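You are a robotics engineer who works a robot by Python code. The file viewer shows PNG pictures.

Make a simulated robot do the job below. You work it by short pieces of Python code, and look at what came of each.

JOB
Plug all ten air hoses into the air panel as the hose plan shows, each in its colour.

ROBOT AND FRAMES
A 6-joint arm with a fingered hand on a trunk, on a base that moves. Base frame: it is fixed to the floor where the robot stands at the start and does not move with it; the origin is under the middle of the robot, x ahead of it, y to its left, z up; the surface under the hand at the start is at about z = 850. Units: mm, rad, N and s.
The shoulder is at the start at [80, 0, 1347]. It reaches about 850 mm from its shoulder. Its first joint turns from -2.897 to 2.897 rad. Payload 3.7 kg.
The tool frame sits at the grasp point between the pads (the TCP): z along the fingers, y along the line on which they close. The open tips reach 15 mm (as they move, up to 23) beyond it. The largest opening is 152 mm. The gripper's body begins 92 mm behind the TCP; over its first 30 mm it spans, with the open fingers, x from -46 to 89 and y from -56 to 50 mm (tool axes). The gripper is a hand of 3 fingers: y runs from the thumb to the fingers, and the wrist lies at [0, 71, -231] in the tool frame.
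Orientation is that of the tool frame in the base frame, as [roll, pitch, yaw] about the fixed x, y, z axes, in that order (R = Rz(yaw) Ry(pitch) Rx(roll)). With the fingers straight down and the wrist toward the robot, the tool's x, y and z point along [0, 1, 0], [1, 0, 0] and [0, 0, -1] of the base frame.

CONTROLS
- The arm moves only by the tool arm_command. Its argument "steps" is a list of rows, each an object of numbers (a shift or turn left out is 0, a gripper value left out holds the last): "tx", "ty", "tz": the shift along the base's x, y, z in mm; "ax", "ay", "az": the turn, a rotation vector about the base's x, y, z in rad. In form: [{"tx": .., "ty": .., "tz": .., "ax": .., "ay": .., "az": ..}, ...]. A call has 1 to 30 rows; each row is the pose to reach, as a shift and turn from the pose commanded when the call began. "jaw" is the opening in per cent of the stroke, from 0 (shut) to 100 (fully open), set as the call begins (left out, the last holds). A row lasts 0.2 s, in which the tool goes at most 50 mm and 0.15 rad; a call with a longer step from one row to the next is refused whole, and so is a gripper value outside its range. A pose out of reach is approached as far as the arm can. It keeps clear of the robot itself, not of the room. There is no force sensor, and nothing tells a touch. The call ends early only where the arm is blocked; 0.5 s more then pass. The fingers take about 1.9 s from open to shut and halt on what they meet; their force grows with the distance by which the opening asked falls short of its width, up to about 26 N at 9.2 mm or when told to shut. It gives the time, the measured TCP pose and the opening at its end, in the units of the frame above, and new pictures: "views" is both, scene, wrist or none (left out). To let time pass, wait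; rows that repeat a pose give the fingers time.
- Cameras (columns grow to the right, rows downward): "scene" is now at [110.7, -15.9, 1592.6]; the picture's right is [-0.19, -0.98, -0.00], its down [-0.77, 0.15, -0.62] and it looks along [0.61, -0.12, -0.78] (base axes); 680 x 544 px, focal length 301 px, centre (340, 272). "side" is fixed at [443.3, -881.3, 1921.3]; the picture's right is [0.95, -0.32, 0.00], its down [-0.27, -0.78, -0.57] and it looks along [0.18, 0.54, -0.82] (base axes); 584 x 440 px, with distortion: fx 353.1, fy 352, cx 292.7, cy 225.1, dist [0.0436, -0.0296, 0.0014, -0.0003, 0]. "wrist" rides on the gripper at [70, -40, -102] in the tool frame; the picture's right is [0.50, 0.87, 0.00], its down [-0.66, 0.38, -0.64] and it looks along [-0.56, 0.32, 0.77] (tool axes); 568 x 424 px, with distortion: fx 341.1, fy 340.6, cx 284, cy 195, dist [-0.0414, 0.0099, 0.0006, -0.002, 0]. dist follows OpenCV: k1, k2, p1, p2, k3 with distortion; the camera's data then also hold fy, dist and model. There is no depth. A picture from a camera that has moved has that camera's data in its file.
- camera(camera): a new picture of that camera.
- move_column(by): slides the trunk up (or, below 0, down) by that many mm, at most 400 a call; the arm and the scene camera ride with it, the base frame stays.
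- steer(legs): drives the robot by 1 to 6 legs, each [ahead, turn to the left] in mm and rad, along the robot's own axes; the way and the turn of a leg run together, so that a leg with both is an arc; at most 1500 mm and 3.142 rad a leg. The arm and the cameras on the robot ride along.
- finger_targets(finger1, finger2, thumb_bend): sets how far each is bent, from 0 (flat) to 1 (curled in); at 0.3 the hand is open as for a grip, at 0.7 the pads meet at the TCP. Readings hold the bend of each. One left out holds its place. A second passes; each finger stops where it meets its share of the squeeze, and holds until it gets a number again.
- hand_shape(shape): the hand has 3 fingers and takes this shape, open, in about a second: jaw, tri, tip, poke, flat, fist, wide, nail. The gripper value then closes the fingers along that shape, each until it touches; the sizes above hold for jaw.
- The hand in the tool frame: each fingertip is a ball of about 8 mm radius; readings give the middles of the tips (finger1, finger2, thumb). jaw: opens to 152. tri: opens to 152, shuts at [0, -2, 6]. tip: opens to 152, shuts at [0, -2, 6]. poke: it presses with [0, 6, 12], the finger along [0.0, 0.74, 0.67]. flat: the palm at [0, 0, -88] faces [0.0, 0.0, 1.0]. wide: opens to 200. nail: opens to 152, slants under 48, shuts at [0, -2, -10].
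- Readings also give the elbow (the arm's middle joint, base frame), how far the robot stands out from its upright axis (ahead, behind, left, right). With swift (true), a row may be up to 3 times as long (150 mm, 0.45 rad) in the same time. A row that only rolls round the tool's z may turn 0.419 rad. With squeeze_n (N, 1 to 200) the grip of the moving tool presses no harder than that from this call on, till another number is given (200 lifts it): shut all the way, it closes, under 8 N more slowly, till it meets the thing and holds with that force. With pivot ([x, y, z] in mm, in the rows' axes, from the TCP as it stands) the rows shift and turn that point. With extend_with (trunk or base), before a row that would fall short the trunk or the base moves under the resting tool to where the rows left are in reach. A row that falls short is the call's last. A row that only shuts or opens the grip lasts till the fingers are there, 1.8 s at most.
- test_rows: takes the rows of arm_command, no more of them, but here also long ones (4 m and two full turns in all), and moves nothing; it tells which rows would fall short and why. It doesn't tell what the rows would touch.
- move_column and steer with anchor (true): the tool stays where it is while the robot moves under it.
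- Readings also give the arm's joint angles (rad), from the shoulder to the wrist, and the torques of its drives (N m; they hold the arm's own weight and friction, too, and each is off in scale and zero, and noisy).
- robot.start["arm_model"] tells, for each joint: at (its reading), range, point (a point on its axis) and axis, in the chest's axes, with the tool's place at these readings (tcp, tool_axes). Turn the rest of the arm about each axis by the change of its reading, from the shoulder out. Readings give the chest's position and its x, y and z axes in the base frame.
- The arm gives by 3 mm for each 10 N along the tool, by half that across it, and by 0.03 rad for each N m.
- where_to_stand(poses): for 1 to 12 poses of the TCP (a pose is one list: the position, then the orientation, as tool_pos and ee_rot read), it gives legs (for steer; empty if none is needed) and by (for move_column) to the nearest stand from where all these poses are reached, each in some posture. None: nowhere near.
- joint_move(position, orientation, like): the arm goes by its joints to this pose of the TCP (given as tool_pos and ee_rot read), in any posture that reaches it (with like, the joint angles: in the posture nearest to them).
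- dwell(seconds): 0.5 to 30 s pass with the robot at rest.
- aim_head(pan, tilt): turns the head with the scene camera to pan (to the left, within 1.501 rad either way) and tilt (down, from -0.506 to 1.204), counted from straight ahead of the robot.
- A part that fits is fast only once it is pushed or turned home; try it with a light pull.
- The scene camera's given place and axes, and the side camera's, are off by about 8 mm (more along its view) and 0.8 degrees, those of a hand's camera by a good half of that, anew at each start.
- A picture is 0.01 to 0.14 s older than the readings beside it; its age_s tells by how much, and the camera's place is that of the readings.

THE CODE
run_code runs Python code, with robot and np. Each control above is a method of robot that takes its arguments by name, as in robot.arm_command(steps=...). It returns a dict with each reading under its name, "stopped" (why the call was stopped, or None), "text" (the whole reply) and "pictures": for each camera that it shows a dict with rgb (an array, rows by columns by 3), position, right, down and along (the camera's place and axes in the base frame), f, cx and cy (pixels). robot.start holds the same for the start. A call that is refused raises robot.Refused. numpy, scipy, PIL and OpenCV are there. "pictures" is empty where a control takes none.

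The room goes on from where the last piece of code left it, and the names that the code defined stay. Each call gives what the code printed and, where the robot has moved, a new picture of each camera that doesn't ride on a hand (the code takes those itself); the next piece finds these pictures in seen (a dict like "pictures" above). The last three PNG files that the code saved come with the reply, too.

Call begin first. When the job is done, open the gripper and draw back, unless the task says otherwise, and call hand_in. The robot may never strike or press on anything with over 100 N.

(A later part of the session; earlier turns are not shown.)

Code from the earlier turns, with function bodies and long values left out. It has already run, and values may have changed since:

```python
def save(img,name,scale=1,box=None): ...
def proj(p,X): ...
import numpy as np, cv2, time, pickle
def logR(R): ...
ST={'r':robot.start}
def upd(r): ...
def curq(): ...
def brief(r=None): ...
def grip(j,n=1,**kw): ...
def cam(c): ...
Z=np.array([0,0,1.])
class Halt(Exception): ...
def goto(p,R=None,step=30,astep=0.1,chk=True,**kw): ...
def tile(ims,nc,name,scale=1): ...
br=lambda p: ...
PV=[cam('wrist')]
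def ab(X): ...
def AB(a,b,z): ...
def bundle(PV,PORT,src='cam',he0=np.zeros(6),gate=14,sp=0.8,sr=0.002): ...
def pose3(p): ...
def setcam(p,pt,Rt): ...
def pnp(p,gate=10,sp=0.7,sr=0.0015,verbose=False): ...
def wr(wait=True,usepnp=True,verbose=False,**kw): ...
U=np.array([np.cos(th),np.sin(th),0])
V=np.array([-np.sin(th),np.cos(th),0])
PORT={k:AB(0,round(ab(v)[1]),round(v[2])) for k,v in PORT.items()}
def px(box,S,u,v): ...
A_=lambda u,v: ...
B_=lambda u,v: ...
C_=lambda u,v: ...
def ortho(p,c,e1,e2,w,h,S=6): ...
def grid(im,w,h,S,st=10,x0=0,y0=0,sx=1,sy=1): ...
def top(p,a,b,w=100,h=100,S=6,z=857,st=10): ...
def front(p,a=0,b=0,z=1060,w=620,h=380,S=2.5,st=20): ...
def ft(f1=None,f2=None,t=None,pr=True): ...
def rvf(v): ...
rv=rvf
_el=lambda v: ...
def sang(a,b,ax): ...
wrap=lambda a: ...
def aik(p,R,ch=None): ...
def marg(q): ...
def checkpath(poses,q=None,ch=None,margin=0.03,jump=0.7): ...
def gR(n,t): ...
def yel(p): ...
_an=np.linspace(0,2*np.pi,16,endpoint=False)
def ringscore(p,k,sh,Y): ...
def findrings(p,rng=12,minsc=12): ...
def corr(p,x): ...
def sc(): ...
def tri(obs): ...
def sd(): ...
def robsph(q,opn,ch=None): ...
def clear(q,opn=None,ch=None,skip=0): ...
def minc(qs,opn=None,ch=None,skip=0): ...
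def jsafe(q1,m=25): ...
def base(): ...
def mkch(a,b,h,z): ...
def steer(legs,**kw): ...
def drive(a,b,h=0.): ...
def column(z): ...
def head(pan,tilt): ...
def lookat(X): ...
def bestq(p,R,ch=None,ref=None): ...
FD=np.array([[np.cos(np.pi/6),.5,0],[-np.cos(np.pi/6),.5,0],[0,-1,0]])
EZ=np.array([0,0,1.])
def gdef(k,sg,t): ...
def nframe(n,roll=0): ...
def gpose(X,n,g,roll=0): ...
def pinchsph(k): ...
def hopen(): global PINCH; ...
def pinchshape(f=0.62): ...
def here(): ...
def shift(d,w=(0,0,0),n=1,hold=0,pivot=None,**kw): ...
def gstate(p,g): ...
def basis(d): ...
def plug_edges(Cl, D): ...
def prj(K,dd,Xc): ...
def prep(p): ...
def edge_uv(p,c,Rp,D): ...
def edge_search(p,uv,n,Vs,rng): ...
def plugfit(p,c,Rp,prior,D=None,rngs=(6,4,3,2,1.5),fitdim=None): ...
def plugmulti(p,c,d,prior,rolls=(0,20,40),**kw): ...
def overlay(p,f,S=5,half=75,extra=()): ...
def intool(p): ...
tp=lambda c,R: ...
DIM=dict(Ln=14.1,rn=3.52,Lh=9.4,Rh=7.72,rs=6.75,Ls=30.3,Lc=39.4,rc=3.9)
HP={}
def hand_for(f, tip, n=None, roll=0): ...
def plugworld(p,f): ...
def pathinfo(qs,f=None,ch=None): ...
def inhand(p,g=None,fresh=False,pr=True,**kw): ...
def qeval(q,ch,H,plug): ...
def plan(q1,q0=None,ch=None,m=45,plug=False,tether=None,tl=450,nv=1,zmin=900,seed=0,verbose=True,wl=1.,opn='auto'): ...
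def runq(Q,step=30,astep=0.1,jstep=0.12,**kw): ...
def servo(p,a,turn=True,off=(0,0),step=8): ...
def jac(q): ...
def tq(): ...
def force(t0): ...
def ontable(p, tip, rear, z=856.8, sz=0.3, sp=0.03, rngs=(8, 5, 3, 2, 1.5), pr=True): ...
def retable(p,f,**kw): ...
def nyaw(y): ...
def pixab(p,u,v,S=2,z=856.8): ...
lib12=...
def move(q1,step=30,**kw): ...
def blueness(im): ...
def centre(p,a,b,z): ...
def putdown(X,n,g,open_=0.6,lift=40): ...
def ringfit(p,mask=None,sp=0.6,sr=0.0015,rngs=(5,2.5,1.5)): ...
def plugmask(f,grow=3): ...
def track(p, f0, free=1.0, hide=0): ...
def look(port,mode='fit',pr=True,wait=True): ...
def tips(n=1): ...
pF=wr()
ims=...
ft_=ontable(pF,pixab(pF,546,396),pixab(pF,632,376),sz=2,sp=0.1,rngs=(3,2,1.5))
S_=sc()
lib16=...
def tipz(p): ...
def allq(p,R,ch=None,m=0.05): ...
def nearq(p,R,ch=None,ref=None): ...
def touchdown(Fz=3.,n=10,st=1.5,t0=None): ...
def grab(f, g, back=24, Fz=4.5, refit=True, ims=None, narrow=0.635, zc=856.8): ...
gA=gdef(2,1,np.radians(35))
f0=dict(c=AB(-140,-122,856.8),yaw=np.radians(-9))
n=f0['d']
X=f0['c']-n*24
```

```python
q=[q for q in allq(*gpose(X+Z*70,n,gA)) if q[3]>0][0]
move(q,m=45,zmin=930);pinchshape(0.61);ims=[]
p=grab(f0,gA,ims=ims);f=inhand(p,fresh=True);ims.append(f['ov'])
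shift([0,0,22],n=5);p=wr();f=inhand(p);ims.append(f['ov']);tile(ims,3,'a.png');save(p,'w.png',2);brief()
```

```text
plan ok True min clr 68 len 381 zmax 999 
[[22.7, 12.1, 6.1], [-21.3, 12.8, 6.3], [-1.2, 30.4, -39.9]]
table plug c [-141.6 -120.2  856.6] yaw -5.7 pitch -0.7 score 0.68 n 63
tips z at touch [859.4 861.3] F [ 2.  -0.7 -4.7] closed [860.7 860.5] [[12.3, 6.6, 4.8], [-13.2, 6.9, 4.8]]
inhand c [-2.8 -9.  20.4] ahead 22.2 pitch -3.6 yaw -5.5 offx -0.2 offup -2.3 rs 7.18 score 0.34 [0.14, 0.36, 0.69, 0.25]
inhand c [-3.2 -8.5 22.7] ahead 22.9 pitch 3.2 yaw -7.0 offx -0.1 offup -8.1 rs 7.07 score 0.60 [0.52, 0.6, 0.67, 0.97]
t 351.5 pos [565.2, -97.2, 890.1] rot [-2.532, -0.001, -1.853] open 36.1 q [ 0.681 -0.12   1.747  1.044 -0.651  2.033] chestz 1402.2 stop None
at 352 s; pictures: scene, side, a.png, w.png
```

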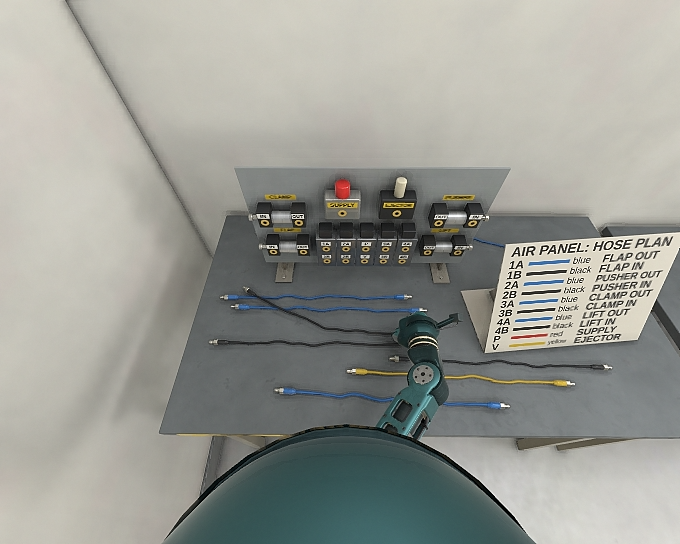

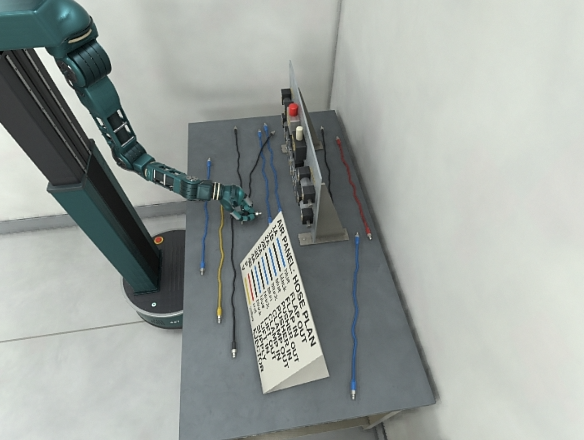

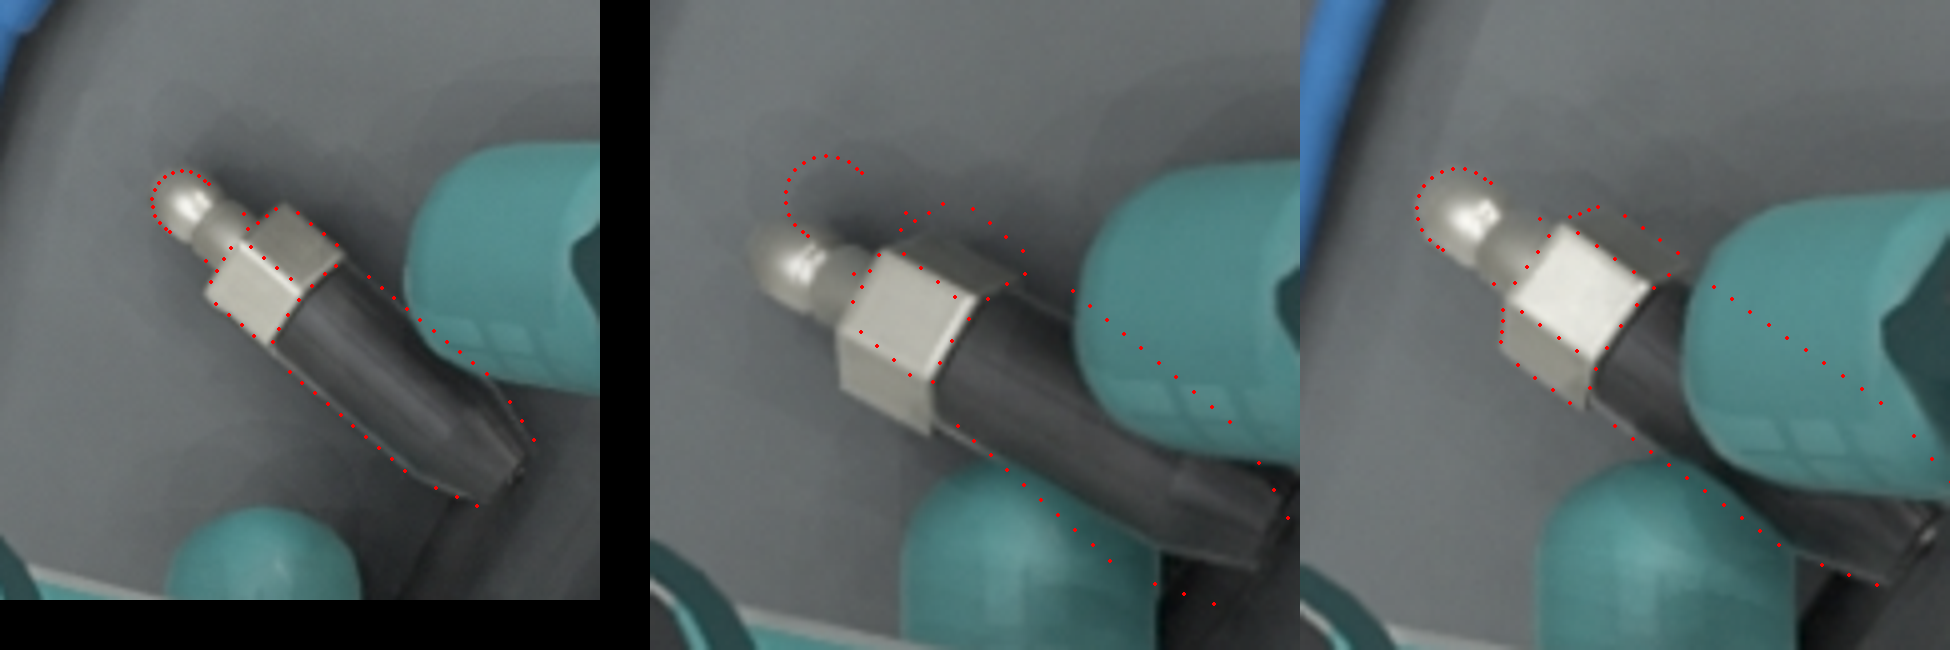

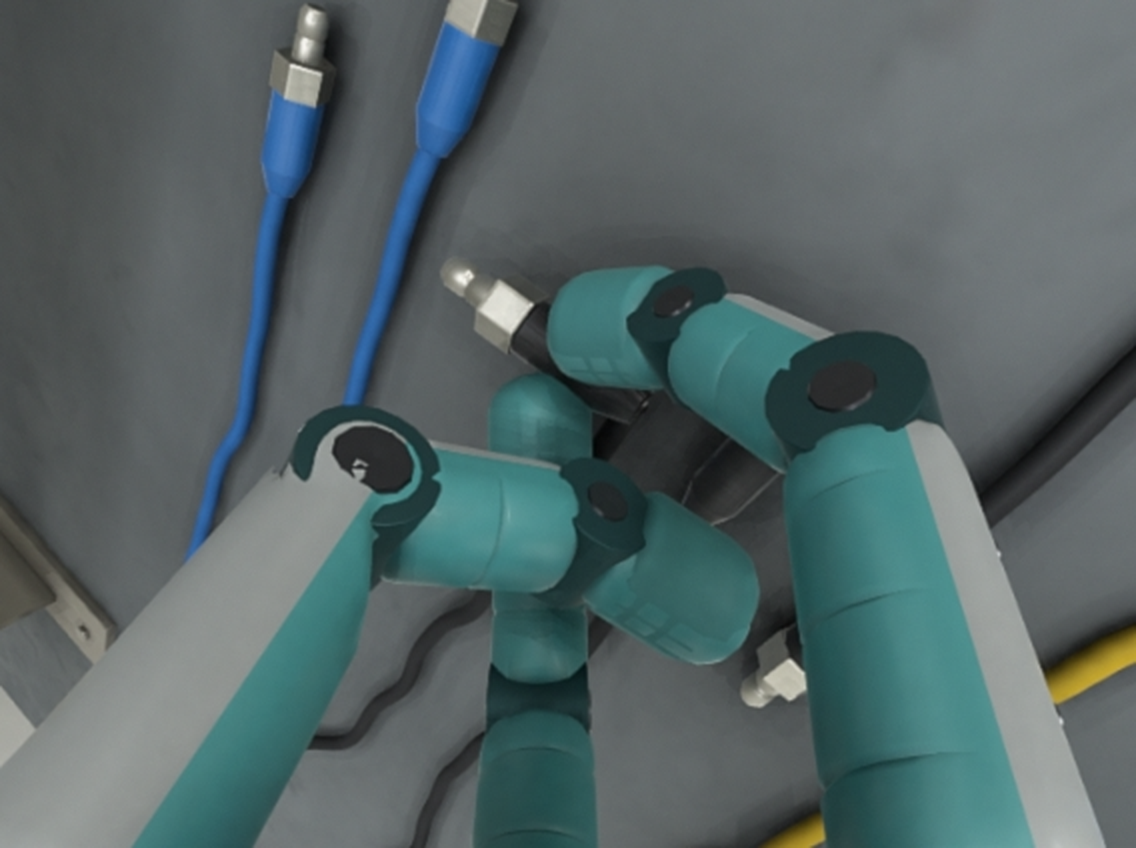

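```python
shift([0,0,-17],n=4);ft(0.6,0.6,pr=False);shift([0,0,70],n=4)
def rad():
    T=np.array(ST['r']['fingertips']);return np.array([[T[i]@FD[i],T[i,2]] for i in range(3)]).round(1).tolist()
upd(robot.hand_shape(shape='jaw'));upd(robot.dwell(seconds=1.5));print(rad())
ft(f2=1.0,pr=False);upd(robot.dwell(seconds=1.5));print(rad())
ims=[]
for f1,t in((0.58,0.58),(0.61,0.61),(0.63,0.63),(0.65,0.65),(0.8,0.8),(0.61,0.61)):
    ft(f1=f1,t=t,pr=False);upd(robot.dwell(seconds=1));print(f1,t,rad(),ST['r']['bend']);ims.append(cam('wrist'))
tile(ims,3,'w.png')
```

```text
[[84.2, 5.8], [84.0, 6.4], [83.6, 6.5]]
[[84.2, 5.8], [-22.9, -33.4], [83.6, 6.5]]
0.58 0.58 [[33.5, 5.8], [-22.3, -47.2], [25.5, 1.2]] [0.57, 1.0, 0.58]
0.61 0.61 [[25.7, 6.1], [-22.3, -47.2], [17.9, 1.4]] [0.61, 1.0, 0.62]
0.63 0.63 [[21.8, 5.9], [-22.3, -47.2], [15.0, 0.5]] [0.63, 1.0, 0.64]
0.65 0.65 [[18.2, 5.8], [-22.3, -47.2], [11.3, -0.2]] [0.65, 1.0, 0.66]
0.8 0.8 [[12.9, 3.3], [-22.3, -47.2], [-1.7, -2.6]] [0.69, 1.0, 0.74]
0.61 0.61 [[25.9, 6.3], [-22.3, -47.2], [18.3, 0.0]] [0.61, 1.0, 0.62]
at 372 s; pictures: scene, side, w.png
```

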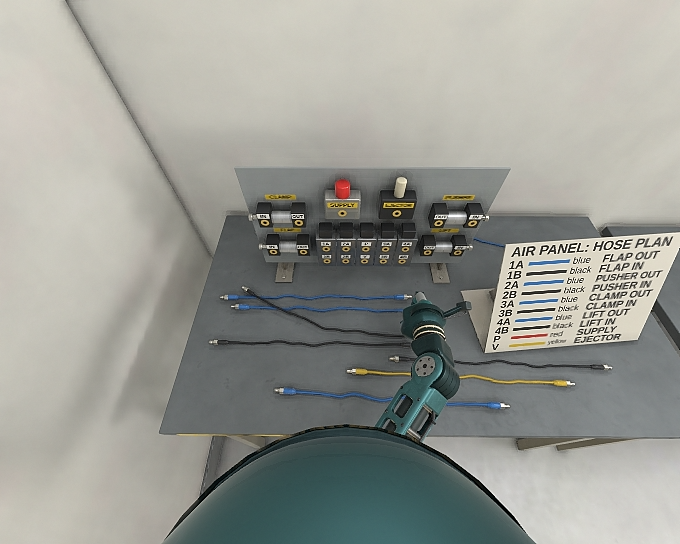

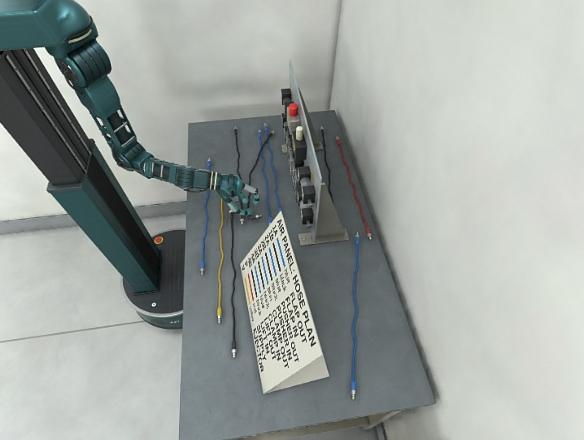

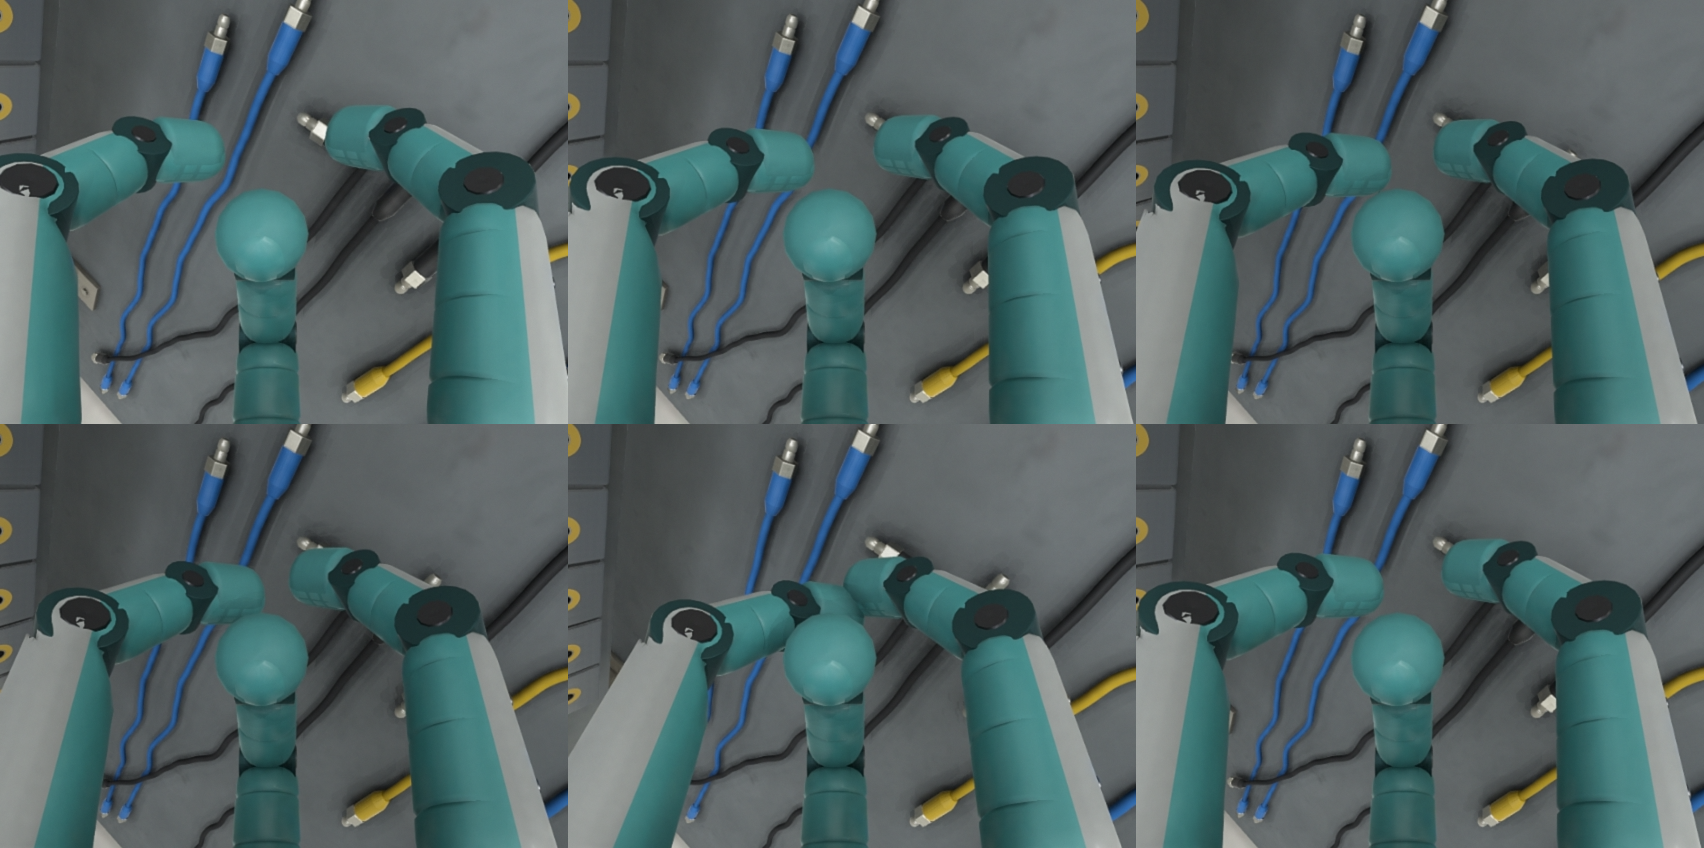

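```python
for j in(22,16):
    grip(j);upd(robot.dwell(seconds=0.5));print('jaw',j,rad(),ST['r']['bend'])
    ft(f2=1.0,pr=False);upd(robot.dwell(seconds=1.5));print(rad())
    for f1,t in((0.58,0.56),(0.61,0.59),(0.63,0.61),(0.65,0.63),(0.67,0.66),(0.8,0.8)):
        ft(f1=f1,t=t,pr=False);upd(robot.dwell(seconds=0.5));print(f1,t,rad(),ST['r']['bend'])
    ft(f1=0.58,t=0.56,pr=False);upd(robot.hand_shape(shape='jaw'))
```

```text
jaw 22 [[24.7, 6.1], [25.2, 6.2], [24.6, 5.6]] [0.61, 0.61, 0.62]
[[24.7, 6.1], [-20.6, -47.2], [24.6, 5.6]]
0.58 0.56 [[32.2, 7.0], [-20.6, -47.2], [25.6, -0.5]] [0.57, 1.0, 0.57]
0.61 0.59 [[26.0, 5.2], [-20.6, -47.2], [21.5, -1.1]] [0.61, 1.0, 0.6]
0.63 0.61 [[22.4, 5.6], [-20.6, -47.2], [18.1, -0.3]] [0.63, 1.0, 0.62]
0.65 0.63 [[17.7, 5.9], [-20.6, -47.2], [15.1, 0.4]] [0.65, 1.0, 0.64]
0.67 0.66 [[15.2, 5.3], [-20.6, -47.2], [9.8, 0.9]] [0.67, 1.0, 0.67]
0.8 0.8 [[10.2, 3.4], [-20.6, -47.2], [-0.1, -1.4]] [0.7, 1.0, 0.73]
jaw 16 [[20.6, 5.7], [19.3, 6.1], [19.7, 5.7]] [0.64, 0.64, 0.64]
[[20.6, 5.7], [-21.3, -47.6], [19.7, 5.7]]
0.58 0.56 [[33.5, 5.6], [-21.3, -47.6], [26.2, -1.2]] [0.57, 1.0, 0.57]
0.61 0.59 [[25.8, 5.5], [-21.3, -47.6], [22.3, 0.5]] [0.61, 1.0, 0.6]
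0.63 0.61 [[22.7, 6.3], [-21.3, -47.6], [17.9, 0.3]] [0.63, 1.0, 0.62]
0.65 0.63 [[17.7, 6.5], [-21.3, -47.6], [13.4, 0.6]] [0.65, 1.0, 0.64]
0.67 0.66 [[13.6, 5.6], [-21.3, -47.6], [8.6, 0.5]] [0.67, 1.0, 0.67]
0.8 0.8 [[11.3, 3.9], [-21.3, -47.6], [-0.2, -1.4]] [0.7, 1.0, 0.72]
at 405 s; pictures: scene, side
```

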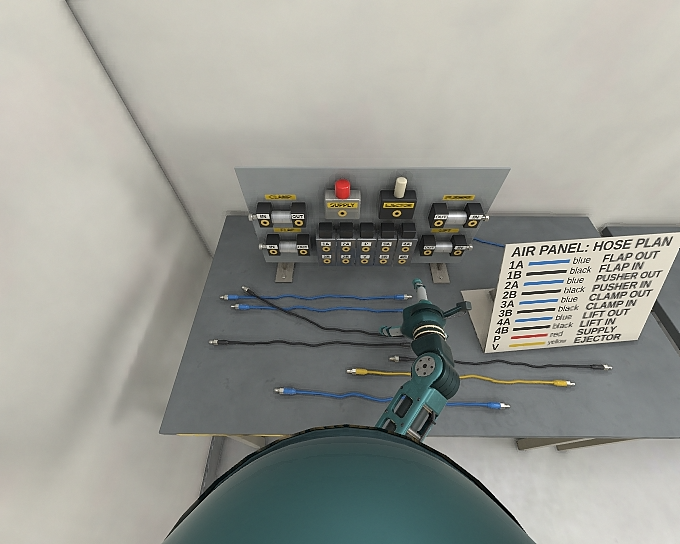

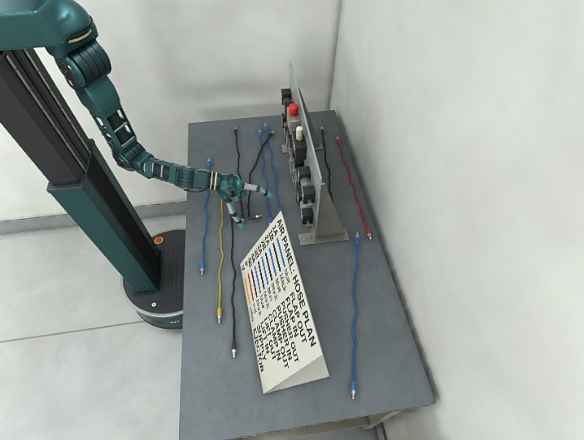

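```python
def gD(t,rt=15.,rf=15.):
    T=FD[2]*rt+0.4*EZ;F=FD[0]*rf+5.6*EZ;ex=(F-T)/np.linalg.norm(F-T)
    e=-FD[1];e=e-ex*(e@ex);e/=np.linalg.norm(e);z=np.cross(e,ex);z*=np.sign(z[2])
    d=e*np.cos(t)+z*np.sin(t);up=e*np.sin(t)-z*np.cos(t)
    return dict(k=1,sg=-1,t=t,G=(T+F)/2,d=d,up=up,F=np.array([d,np.cross(up,d),up]).T,pair=(0,2))
lib12=lib12.replace("np.array([e[2][2,0] for e in E])","np.array([(e[2]@gA['F'][:,1])[2] for e in E])");exec(lib12)
lib17=r'''
def pair(p,g=None):
    g=g or gA;T=np.array(p['st']['fingertips'])[list(g.get('pair',(0,1)))];ex=T[0]-T[1];w=np.linalg.norm(ex);return T,T.mean(0),ex/w,w
def tipz(p): return (p['tp']+pair(p)[0]@p['tR'].T)[:,2]
def inhand(p,g=None,fresh=False,pr=True,**kw):
    g=g or gA;T,m,ex,wd=pair(p,g);sgu=np.sign(np.cross(g['d'],ex)@g['up'])
    def prior(c,R):
        d=R[:,2];w=c-m;w=w-d*(w@d);up=np.cross(d,ex)*sgu
        return np.r_[w@ex/0.6,(w@up+3.5)/2,d@ex/0.12,(d@g['up'])/0.4]
    pt=intool(p);fd=['rs','rc'];big=(12,8,5,3,2,1.5);d0=g['d']-ex*(g['d']@ex);d0/=np.linalg.norm(d0)
    def multi(c,d): return plugmulti(pt,c,d,prior,rngs=big,fitdim=fd)
    if fresh or 'f' not in HP: f=multi(m+d0*24-g['up']*3.5,d0)
    else:
        f=plugfit(pt,HP['f']['c'],HP['f']['R'],prior,rngs=(4,2,1.5,1.5),fitdim=fd)
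        if f['score']<0.6: f=max([f,multi(HP['f']['c'],HP['f']['d'])],key=lambda r:r['score'])
    if f['score']<0.5:
        for dy,dp in((0.2,0),(-0.2,0),(0,0.2),(0,-0.2)):
            d1=d0+ex*dy+g['up']*dp;d1/=np.linalg.norm(d1);f=max([f,multi(m+d1*24-g['up']*3.5,d1)],key=lambda r:r['score'])
            if f['score']>0.6: break
    HP['f']=f;d=f['d'];w=f['c']-m
    f['ov']=overlay(pt,f,5,65);o=w-d*(w@d);f['offup']=o@np.cross(d,ex)*sgu;f['ahead']=w@d
    if pr: print('inhand c',f['c'].round(1),'ahead %.1f pitch %.1f yaw %.1f (to line %.1f) offx %.1f offup %.1f gap %.1f'%(w@d,np.degrees(np.arcsin(d@g['up'])),np.degrees(d@g['F'][:,1]),np.degrees(d@ex),o@ex,f['offup'],wd),'rs %.2f score %.2f'%(f['D']['rs'],f['score']),f['sg'])
    return f
def hand_for(f,tip,n=None,roll=0):
    n=U if n is None else n;d=f['d'];l=gA['F'][:,1];l=l-d*(l@d);l/=np.linalg.norm(l)
    F=np.array([d,l,np.cross(d,l)]).T;R=nframe(n,roll)@F.T
    return np.array(tip,float)-R@(f['c']+d*DIM['Ln']),R
def fo(r,pr=False):
    # open the thumb-finger1 pinch so that both tips stand r from the hand's axis
    return ft(f1=float(np.interp(r,[14,17.8,22.4,26,33,43],[.67,.65,.63,.61,.58,.55])),t=float(np.interp(r,[9.2,14.3,18,21.9,26,40],[.66,.63,.61,.59,.56,.5])),pr=pr)
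def pinchshape(r=26):
    T=np.array(ST['r']['fingertips'])
    if not(ST['r']['shape']=='fingers' and T[1]@FD[1]<-15):
        if ST['r']['shape']!='jaw': upd(robot.hand_shape(shape='jaw'))
        grip(25);ft(f2=1.0,pr=False);upd(robot.dwell(seconds=1.0))
    fo(r);upd(robot.dwell(seconds=0.5));hopen()
def grab(f,g,back=24,Fz=1.5,refit=True,ims=None,narrow=21,zc=856.8,tgt=(0.8,0.8)):
    n=nyaw(f['yaw']);X=f['c']-n*back;X[2]=zc;goto(*gpose(X+Z*17,n,g),step=20,astep=0.08);p=wr()
    if refit:
        f2=retable(p,f,z=zc);ims is not None and ims.append(f2['ov'])
        if f2['score']<0.5 or np.linalg.norm(f2['c']-f['c'])>12: print('bad refit');tile([f2['ov']],1,'a.png');raise Halt()
        f=f2
    n=nyaw(f['yaw']);X=f['c']-n*back;X[2]=zc;p1,R1=gpose(X+Z*7,n,g)
    shift(p1-p['tp'],logR(R1@p['tR'].T),n=3);fo(narrow);upd(robot.dwell(seconds=0.5));t0=tq()
    F=touchdown(Fz,t0=t0,st=1.2);p=wr(False);z0=tipz(p);ims is not None and ims.append(cv2.resize(p['rgb'][40:240,170:370],None,fx=3,fy=3,interpolation=cv2.INTER_CUBIC))
    shift([0,0,1.5],hold=1)
    ft(f1=tgt[0],t=tgt[1],pr=False);p=wr();T,m,ex,wd=pair(p,g)
    print('tips z at touch',z0.round(1),'F',F.round(1),'closed',tipz(p).round(1),rad(),'F',force(t0).round(1))
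    if wd<19: print('nothing held');raise Halt()
    return p
'''
open('lib17.py','w').write(lib17); exec(lib17)
gA=gD(np.radians(42));print(gA);PINCH=pinchsph(1)
T=[('ins',k,gpose(PORT[k]-U*25,U,gA)) for k in('1B','V','4B','FI','LI','CI','PI','SU')]
T+=[('pick',(a,b,y),gpose(AB(a,b,860),nyaw(np.radians(y)),gA)) for a,b,y in[(-165,-120,-8),(-57,385,90),(-57,-105,-90),(-150,290,90),(-150,-200,-90),(-235,-100,90),(-325,190,90),(-325,-300,-90),(-300,0,-135)]]
for a0,b0 in((-632,59),(-540,0)):
  for kind,k,(p_,R) in T:
    o=[]
    for z in(1300,1400,1475):
        ch=mkch(a0,b0,0,z);s_=[q for q in aik(p_,R,ch) if q[4]<0]
        o.append('%5.2f(%4.1f %4.1f %4.1f %4.1f)%4.0f'%(marg(s_[0]),*s_[0][2:],minc(s_,None,ch,18)[0]) if s_ else ' '*30)
    print(a0,kind,str(k).ljust(17),' | '.join(o))
```

```text
{'k': 1, 'sg': -1, 't': np.float64(0.7330382858376184), 'G': array([ 6.495, -3.75 ,  3.   ]), 'd': array([ 0.578, -0.485,  0.656]), 'up': array([ 0.652, -0.208, -0.729]), 'F': array([[ 0.578, -0.49 ,  0.652],
       [-0.485, -0.849, -0.208],
       [ 0.656, -0.196, -0.729]]), 'pair': (0, 2)}
-632 ins 1B                 0.55( 2.0  0.4 -1.1  2.0)  23 |  0.82( 1.7  0.5 -0.8  1.8)  23 |  1.01( 1.5  0.6 -0.6  1.6)  23
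-632 ins V                  0.58( 2.0  0.6 -1.3  1.8)  23 |  0.85( 1.7  0.7 -1.0  1.5)  23 |  0.98( 1.4  0.9 -0.8  1.3)  23
-632 ins 4B                 0.64( 1.8  0.8 -1.4  1.6)  23 |  0.87( 1.6  0.9 -1.1  1.3)  23 |  0.82( 1.3  1.1 -1.0  1.0)  23
-632 ins FI                 0.63( 1.9 -0.0 -1.2  2.4)  23 |  0.64( 1.7 -0.0 -0.8  2.4)  23 |  0.62( 1.5 -0.0 -0.6  2.4)  23
-632 ins LI                 0.48( 1.5  1.0 -1.5  1.4)  23 |  0.65( 1.3  1.1 -1.4  1.1)  23 |  0.52( 1.0  1.1 -1.2  0.9)  23
-632 ins CI                 0.48( 2.1 -0.0 -1.5  2.3)  33 |  0.62( 1.9 -0.0 -1.2  2.4)  33 |  0.64( 1.8 -0.0 -1.0  2.4)  33
-632 ins PI                 0.32( 1.7  1.0 -1.7  1.7)  33 |  0.47( 1.5  1.0 -1.5  1.4)  33 |  0.59( 1.4  1.0 -1.4  1.2)  33
-632 ins SU                 0.25( 2.2  0.4 -1.8  2.2)  43 |  0.40( 2.2  0.4 -1.5  2.1)  43 |  0.54( 2.0  0.5 -1.2  1.9)  43
-632 pick (-165, -120, -8)   0.55( 2.0  0.9 -1.3  1.3)  43 |  0.92( 1.6  1.1 -1.1  1.0)  43 |  0.81( 1.3  1.3 -0.9  0.6)  43
-632 pick (-57, 385, 90)     0.08( 0.5  1.1 -1.7  0.5)  -7 |                                |                               
-632 pick (-57, -105, -90)   0.42( 1.0 -1.1 -1.2 -2.6) -17 |                                |                               
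-632 pick (-150, 290, 90)    0.03( 1.4  1.2 -2.0  0.8)  43 |  0.22( 0.9  1.1 -1.8  0.4)  43 |                               
-632 pick (-150, -200, -90)  0.11( 1.5 -0.9 -1.1 -2.9)  43 |  0.51( 1.1 -1.1 -0.9 -2.5)  43 |                               
-632 pick (-235, -100, 90)  -0.63( 1.0  0.6 -2.6 -0.1)  25 |                                |                               
-632 pick (-325, 190, 90)   -0.33( 2.0  1.3 -2.3  0.8)  43 | -0.17( 1.7  1.0 -2.2  0.4)  43 |  0.02( 1.3  0.9 -2.0  0.1)  43
-632 pick (-325, -300, -90)  0.10( 2.0 -0.5 -0.9  2.9)  43 | -0.03( 1.6 -0.8 -0.6 -3.0)  43 |  0.52( 1.2 -1.3 -0.4 -2.5)  43
-632 pick (-300, 0, -135)   -0.17( 1.5 -1.2 -2.2 -2.4)  43 |  0.01( 1.1 -1.0 -2.0 -2.0)  43 | -0.08( 0.4 -0.9 -1.7 -1.5)  43
-540 ins 1B                 0.28( 2.3  0.1 -1.2  2.3)  23 |  0.57( 2.0  0.1 -0.8  2.2)  23 |  0.85( 1.7  0.2 -0.5  2.1)  23
-540 ins V                  0.23( 2.3  0.5 -1.3  1.9)  23 |  0.53( 2.0  0.6 -0.9  1.7)  23 |  0.80( 1.8  0.8 -0.7  1.4)  23
-540 ins 4B                 0.32( 2.2  0.8 -1.4  1.7)  23 |  0.60( 2.0  0.9 -1.2  1.4)  23 |  0.88( 1.7  1.0 -1.0  1.1)  23
-540 ins FI                 0.44( 2.1 -0.3 -1.3  2.6)  23 |  0.31( 1.9 -0.4 -0.9  2.7)  23 |  0.16( 1.6 -0.5 -0.7  2.8)  23
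-540 ins LI                 0.33( 2.0  1.1 -1.7  1.6)  23 |  0.51( 1.8  1.1 -1.5  1.3)  23 |  0.64( 1.5  1.1 -1.4  1.0)  23
-540 ins CI                 0.34( 2.2 -0.3 -1.6  2.5)  33 |  0.45( 2.1 -0.3 -1.3  2.5)  33 |  0.36( 2.0 -0.3 -1.0  2.6)  33
-540 ins PI                 0.16( 2.1  1.1 -1.8  1.9)  33 |  0.31( 2.0  1.1 -1.7  1.6)  33 |  0.45( 1.9  1.0 -1.6  1.4)  33
-540 ins SU                -0.01( 2.6  0.3 -2.0  2.3)  43 |  0.08( 2.5  0.2 -1.5  2.2)  43 |  0.23( 2.3  0.2 -1.2  2.1)  43
-540 pick (-165, -120, -8)   0.29( 2.3  1.0 -1.3  1.2)  43 |  0.68( 1.9  1.1 -1.1  0.9)  43 |  0.81( 1.5  1.3 -1.0  0.6)  43
-540 pick (-57, 385, 90)     0.37( 1.2  1.1 -1.6  0.9)  -7 |  0.04( 0.5  1.2 -1.4  0.4)  -7 |                               
-540 pick (-57, -105, -90)   0.32( 1.5 -1.1 -1.5 -2.7) -17 |  0.61( 1.1 -1.2 -1.3 -2.3) -17 |                               
-540 pick (-150, 290, 90)    0.17( 1.7  1.2 -1.8  1.0)  43 |  0.32( 1.4  1.1 -1.7  0.6)  43 |  0.45( 0.9  1.1 -1.5  0.3)  43
-540 pick (-150, -200, -90)  0.11( 1.9 -1.0 -1.3 -2.9)  43 |  0.46( 1.5 -1.1 -1.1 -2.5)  43 |  0.66( 1.1 -1.3 -1.0 -2.2)  43
-540 pick (-235, -100, 90)  -0.85( 1.6  0.8 -2.9  0.1)  25 | -0.52( 1.2  0.4 -2.5 -0.4)  25 | -0.10( 0.6  0.2 -2.1 -0.6)  25
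-540 pick (-325, 190, 90)   -0.10( 2.3  1.2 -2.1  0.8)  43 |  0.06( 1.9  1.0 -1.9  0.4)  43 |  0.21( 1.5  1.0 -1.8  0.2)  43
-540 pick (-325, -300, -90)  0.13( 2.2 -0.5 -0.8  2.9)  43 | -0.04( 1.9 -0.8 -0.5 -3.0)  43 |  0.54( 1.5 -1.3 -0.4 -2.5)  43
-540 pick (-300, 0, -135)   -0.42( 1.8 -1.3 -2.4 -2.4)  43 | -0.24( 1.4 -0.9 -2.2 -1.9)  43 | -0.01( 1.0 -0.8 -2.0 -1.6)  43
at 405 s; pictures: none, as the robot has not moved
```

```python
pinchshape(27)
f0=dict(c=AB(-141,-118,856.8),yaw=np.radians(0));f0['d']=nyaw(f0['yaw'])
n=f0['d'];X=f0['c']-n*24
move(nearq(*gpose(X+Z*45,n,gA)),m=35,zmin=900);p=wr();save(p,'w.png',2);save(top(p,-150,-120,120,100,6),'b.png')
```

```text
plan ok True min clr 41 len 42 zmax 942
at 419 s; pictures: scene, side, w.png, b.png
```

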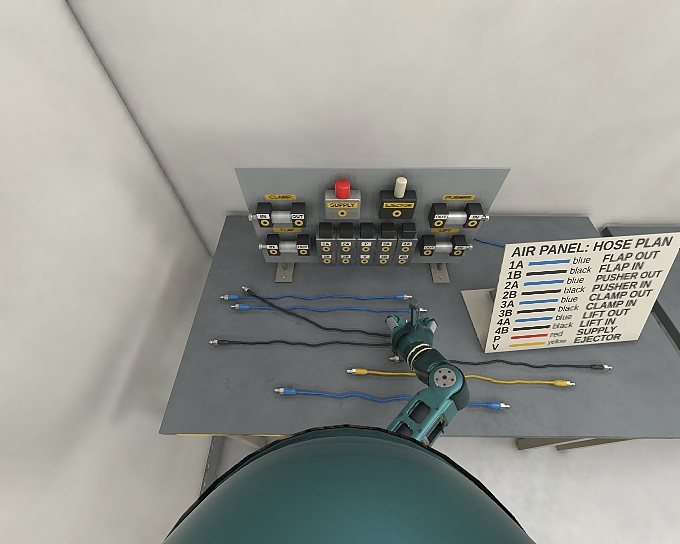

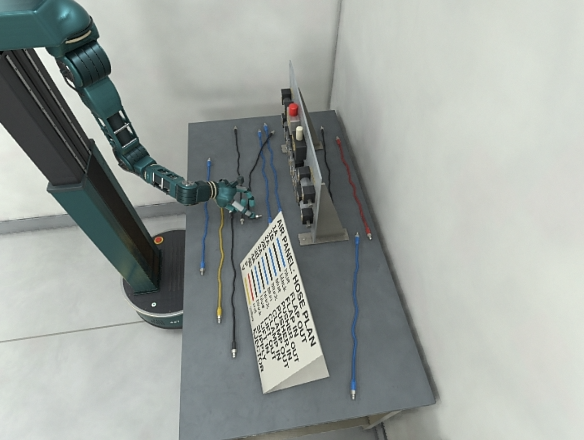

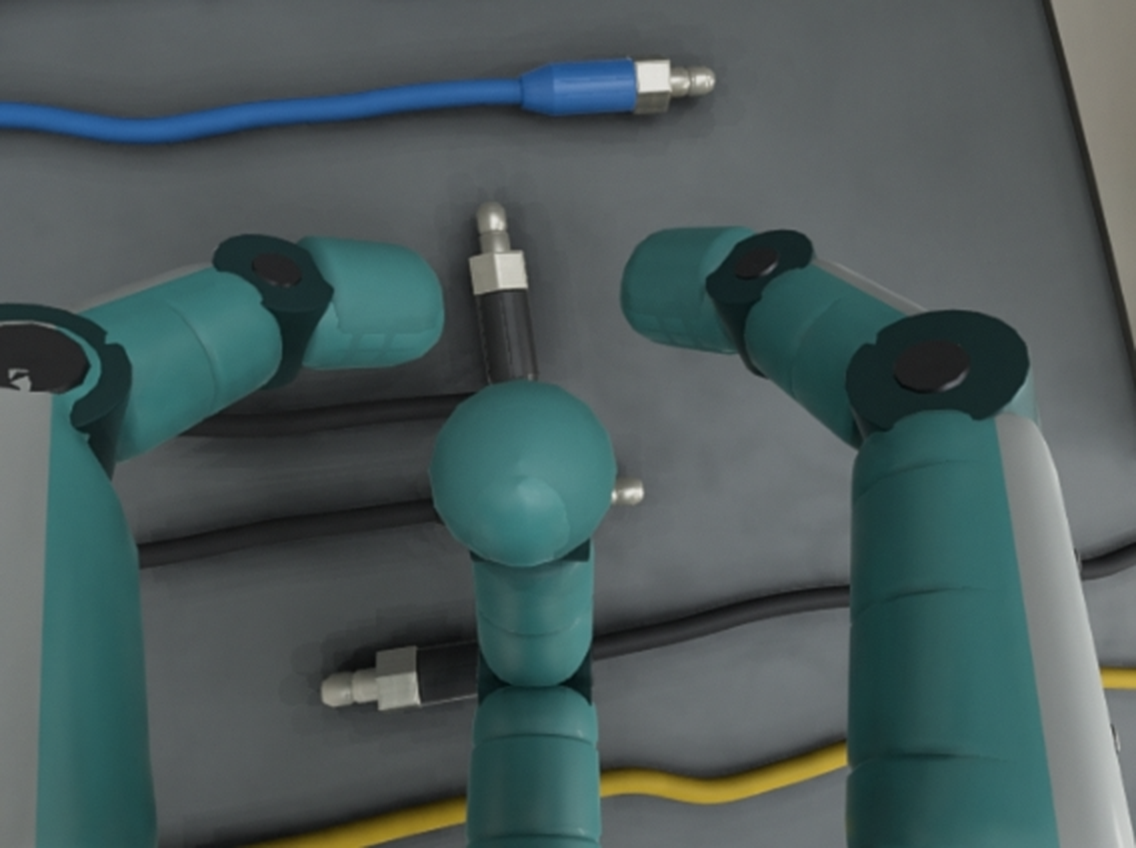

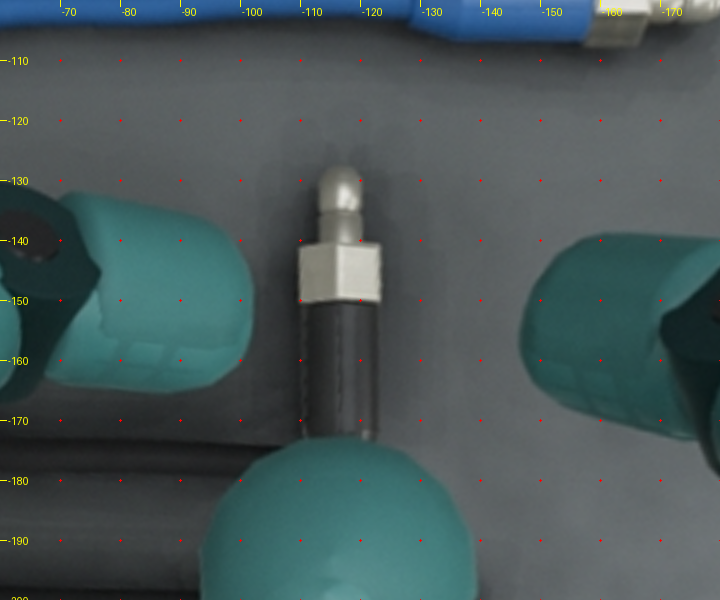

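```python
f0=ontable(p,(-127.5,-116.6),(-170,-116.5),rngs=(4,3,2,1.5));ims=[]
p=grab(f0,gA,back=22.5,ims=ims);f=inhand(p,fresh=True);ims.append(f['ov'])
shift([0,0,25],n=5);p=wr();f=inhand(p);ims.append(f['ov']);tile(ims,2,'a.png');print(rad())
```

```text
table plug c [-141.9 -116.7  856.7] yaw -0.7 pitch -0.4 score 0.67 n 64
table plug c [-142.4 -117.   856.7] yaw 0.3 pitch 0.5 score 0.61 n 65
tips z at touch [860.6 861.9] F [ 1.6 -0.1 -3.2] closed [862.8 859.9] [[10.9, 1.1], [-22.0, -46.3], [14.9, 3.2]] F [ 1.7 -0.8 -7.8]
inhand c [13.6 -9.6 22.1] ahead 22.1 pitch -10.6 yaw -10.1 (to line -6.8) offx -0.2 offup -3.6 gap 22.7 rs 7.62 score 0.67 [0.61, 0.67, 0.82, 0.0]
inhand c [ 14.1 -10.3  21.5] ahead 21.8 pitch -8.5 yaw -10.1 (to line -7.7) offx -0.0 offup -3.6 gap 23.9 rs 7.90 score 0.56 [0.49, 0.57, 0.7, 0.0]
[[10.9, 1.1], [-22.0, -46.3], [16.2, 3.4]]
at 431 s; pictures: scene, side, a.png
```

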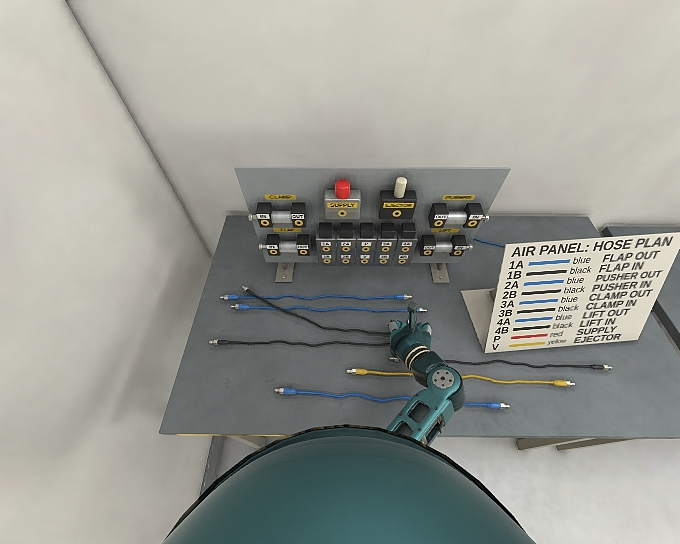

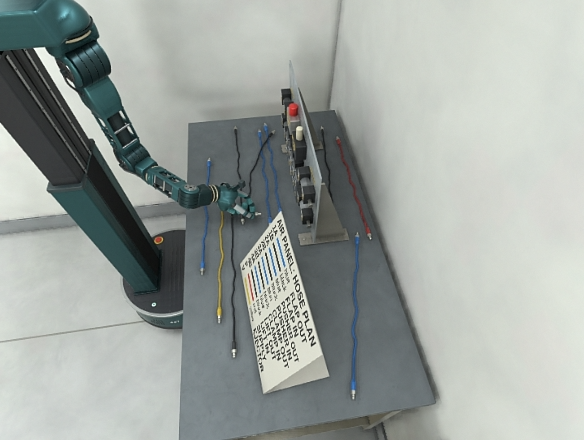

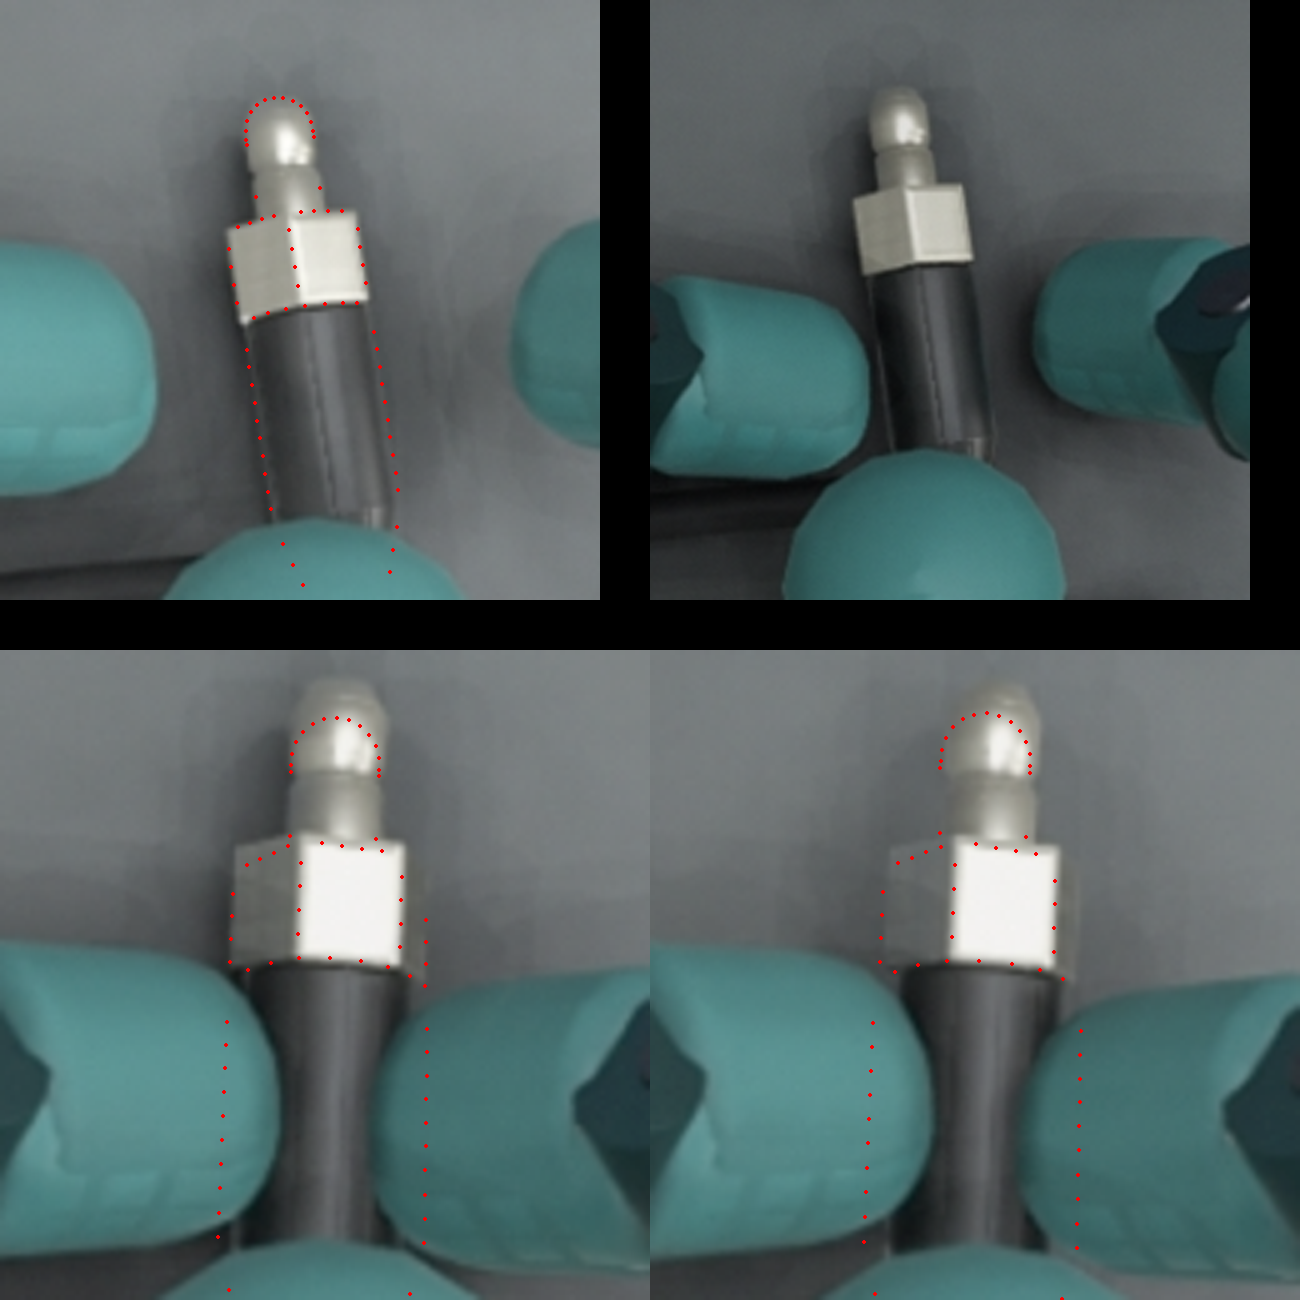

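```python
lib18=r'''
def gradimg(p):
    prep(p)
    if 'gx' not in p:
        p['gx']=np.stack([cv2.Sobel(p['g'][...,k],cv2.CV_32F,1,0,ksize=3)/8 for k in range(3)],-1);p['gy']=np.stack([cv2.Sobel(p['g'][...,k],cv2.CV_32F,0,1,ksize=3)/8 for k in range(3)],-1)
    return p
def coarse(p,cands,R=8,top_=3):
    # for each candidate (c,Rp): best image shift by oriented-gradient score
    gradimg(p);g=np.arange(-R,R+.1,1.);sh=np.array(np.meshgrid(g,g)).reshape(2,-1).T;out=[];h,w=p['teal'].shape
    for c,Rp in cands:
        uv,n,Gp,Vs=edge_uv(p,c,Rp,DIM);uv,n,Gp=uv[Vs],n[Vs],Gp[Vs];Q=np.round(uv[None]+sh[:,None]).astype(int);x=np.clip(Q[...,0],0,w-1);y=np.clip(Q[...,1],0,h-1)
        gx,gy=p['gx'][y,x],p['gy'][y,x];gn=np.linalg.norm(gx*n[None,:,0,None]+gy*n[None,:,1,None],axis=-1)/1.73;gt=np.linalg.norm(gx*n[None,:,1,None]-gy*n[None,:,0,None],axis=-1)/1.73
        s=np.clip((gn-0.7*gt-1)/6,0,1);s=np.where(p['teal'][y,x],0.35,s);wt=np.array([1.,1.3,1.,0.6])[Gp];S=(s*wt).sum(1)/wt.sum();j=S.argmax()
        out.append((S[j],c,Rp,sh[j]))
    out.sort(key=lambda r:-r[0]);res=[]
    for S,c,Rp,s in out[:top_]:
        dep=(c-p['position'])@p['along'];res.append((S,c+(p['right']*s[0]+p['down']*s[1])*dep/341,Rp))
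    return res
def ontable(p,tip,rear,z=856.9,sz=0.3,sp=0.025,R=10,yr=10,pr=True,rngs=None):
    t=AB(tip[0],tip[1],z);d=t-AB(rear[0],rear[1],z);d/=np.linalg.norm(d);m=t-d*25;cands=[]
    for y in np.radians(np.arange(-yr,yr+.1,2.5)):
        d1=rv(Z*y)@d
        for a in range(0,60,12): cands.append((m+d1*(25-DIM['Ln']),basis(d1)@rv([0,0,np.radians(a)])))
    fs=[]
    for S,c,Rp in coarse(p,cands,R):
        v=c-p['position'];c=p['position']+v*(z-p['position'][2])/v[2]
        fs.append(plugfit(p,c,Rp,lambda c,R:np.r_[(c[2]-z)/sz,R[2,2]/sp],rngs=(2.5,2,1.5)))
    f=max(fs,key=lambda r:r['score']);f['ov']=overlay(p,f,4,75);f['yaw']=np.arctan2(f['d']@V,f['d']@U)
    if pr: print('table plug c',ab(f['c']).round(1),'yaw %.1f pitch %.1f score %.2f n %d'%(np.degrees(f['yaw']),np.degrees(f['d'][2]),f['score'],f['n']),f['sg'])
    return f
def report(p,f,g=None):
    g=g or gA;T,m,ex,wd=pair(p,g);sgu=np.sign(np.cross(g['d'],ex)@g['up']);d=f['d'];w=f['c']-m;o=w-d*(w@d);f['offup']=o@np.cross(d,ex)*sgu;f['ahead']=w@d
    print('inhand ahead %.1f pitch %.1f yaw %.1f (line %.1f) offx %.1f offup %.1f gap %.1f'%(w@d,np.degrees(np.arcsin(d@g['up'])),np.degrees(d@g['F'][:,1]),np.degrees(d@ex),o@ex,f['offup'],wd),'score %.2f'%f['score'],f['sg'])
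def seed(p,fw):
    # in-hand pose from a fit made while the plug still lay on the table
    f=dict(fw);f['c']=p['tR'].T@(fw['c']-p['tp']);f['R']=p['tR'].T@fw['R'];f['d']=f['R'][:,2];HP['f']=HP['f0']=f;HP['m0']=pair(p)[1];report(p,f);return f
def inhand(p,pr=True,hide=0,wide=False,ref=None,sl=1.):
    f0=ref or HP['f'];pt=intool(gradimg(p));T,m,ex,wd=pair(p);c0,R0,d0=f0['c'],f0['R'],f0['d'];ah=(c0-m)@d0;piv=c0-d0*ah
    up0=gA['up']-d0*(gA['up']@d0);up0/=np.linalg.norm(up0);l0=np.cross(up0,d0)
    if hide:
        B=basis(d0);Cc=np.cos(_an)[:,None]*B[:,0]+np.sin(_an)[:,None]*B[:,1];mk=np.zeros((424,568),np.uint8)
        cv2.fillConvexPoly(mk,cv2.convexHull(np.round(proj(pt,np.vstack([c0+d0*s+5*Cc for s in(6,22)]))).astype(np.int32)),1);pt['teal']=pt['teal']|(mk>0)
    def prior(c,R):
        d=R[:,2];w=c-piv;s=w@d;w=w-d*s
        return np.r_[w@l0/1.,w@up0/(0.3*sl),(s-ah)/(1.5*sl),d@l0/0.1,d@up0/(0.25 if wide else 0.06)]
    fs=[plugfit(pt,c0,R0,prior,rngs=(2.5,2,1.5))]
    if wide or fs[0]['score']<0.55:
        cands=[]
        for y in np.radians([-9,-6,-3,0,3,6,9]):
            for pp in np.radians([-10,-5,0,5,10,15,20] if wide else [-5,0,5]):
                W=rv(up0*y)@rv(-l0*pp)
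                for a in(-0.15,0,0.15): cands.append((piv+W@d0*ah,W@R0@rv([0,0,a])))
        fs+=[plugfit(pt,c,R,prior,rngs=(2.5,2,1.5)) for S,c,R in coarse(pt,cands,5)]
    f=max(fs,key=lambda r:r['score']);f['ov']=overlay(pt,f,5,65);f['slip']=(f['c']-c0)@d0
    if ref is None: HP['f']=f
    if pr: report(p,f)
    return f
'''
open('lib18.py','w').write(lib18); exec(lib18)
p_up=p
shift([0,0,-22],n=5);p=wr();print(tipz(p))
fw=ontable(p,(-128,-115),(-170,-112),z=float(tipz(p).mean()-4.4),R=14,yr=15);f=seed(p,fw);o=[fw['ov']]
f=inhand(p_up,wide=True);o.append(f['ov']);tile(o,2,'a.png')
```

```text
[863.47  860.607]
table plug c [-143.4 -119.9  857.4] yaw -9.9 pitch -0.7 score 0.67 n 48 [0.54, 0.67, 0.95, 0.0]
inhand ahead 22.2 pitch -0.8 yaw -9.8 (line -7.2) offx 0.1 offup -4.4 gap 23.9 score 0.67 [0.54, 0.67, 0.95, 0.0]
inhand ahead 22.6 pitch -9.6 yaw -8.9 (line -8.9) offx 0.7 offup -4.4 gap 23.9 score 0.54 [0.53, 0.45, 0.81, 0.0]
at 433 s; pictures: scene, side, a.png
```

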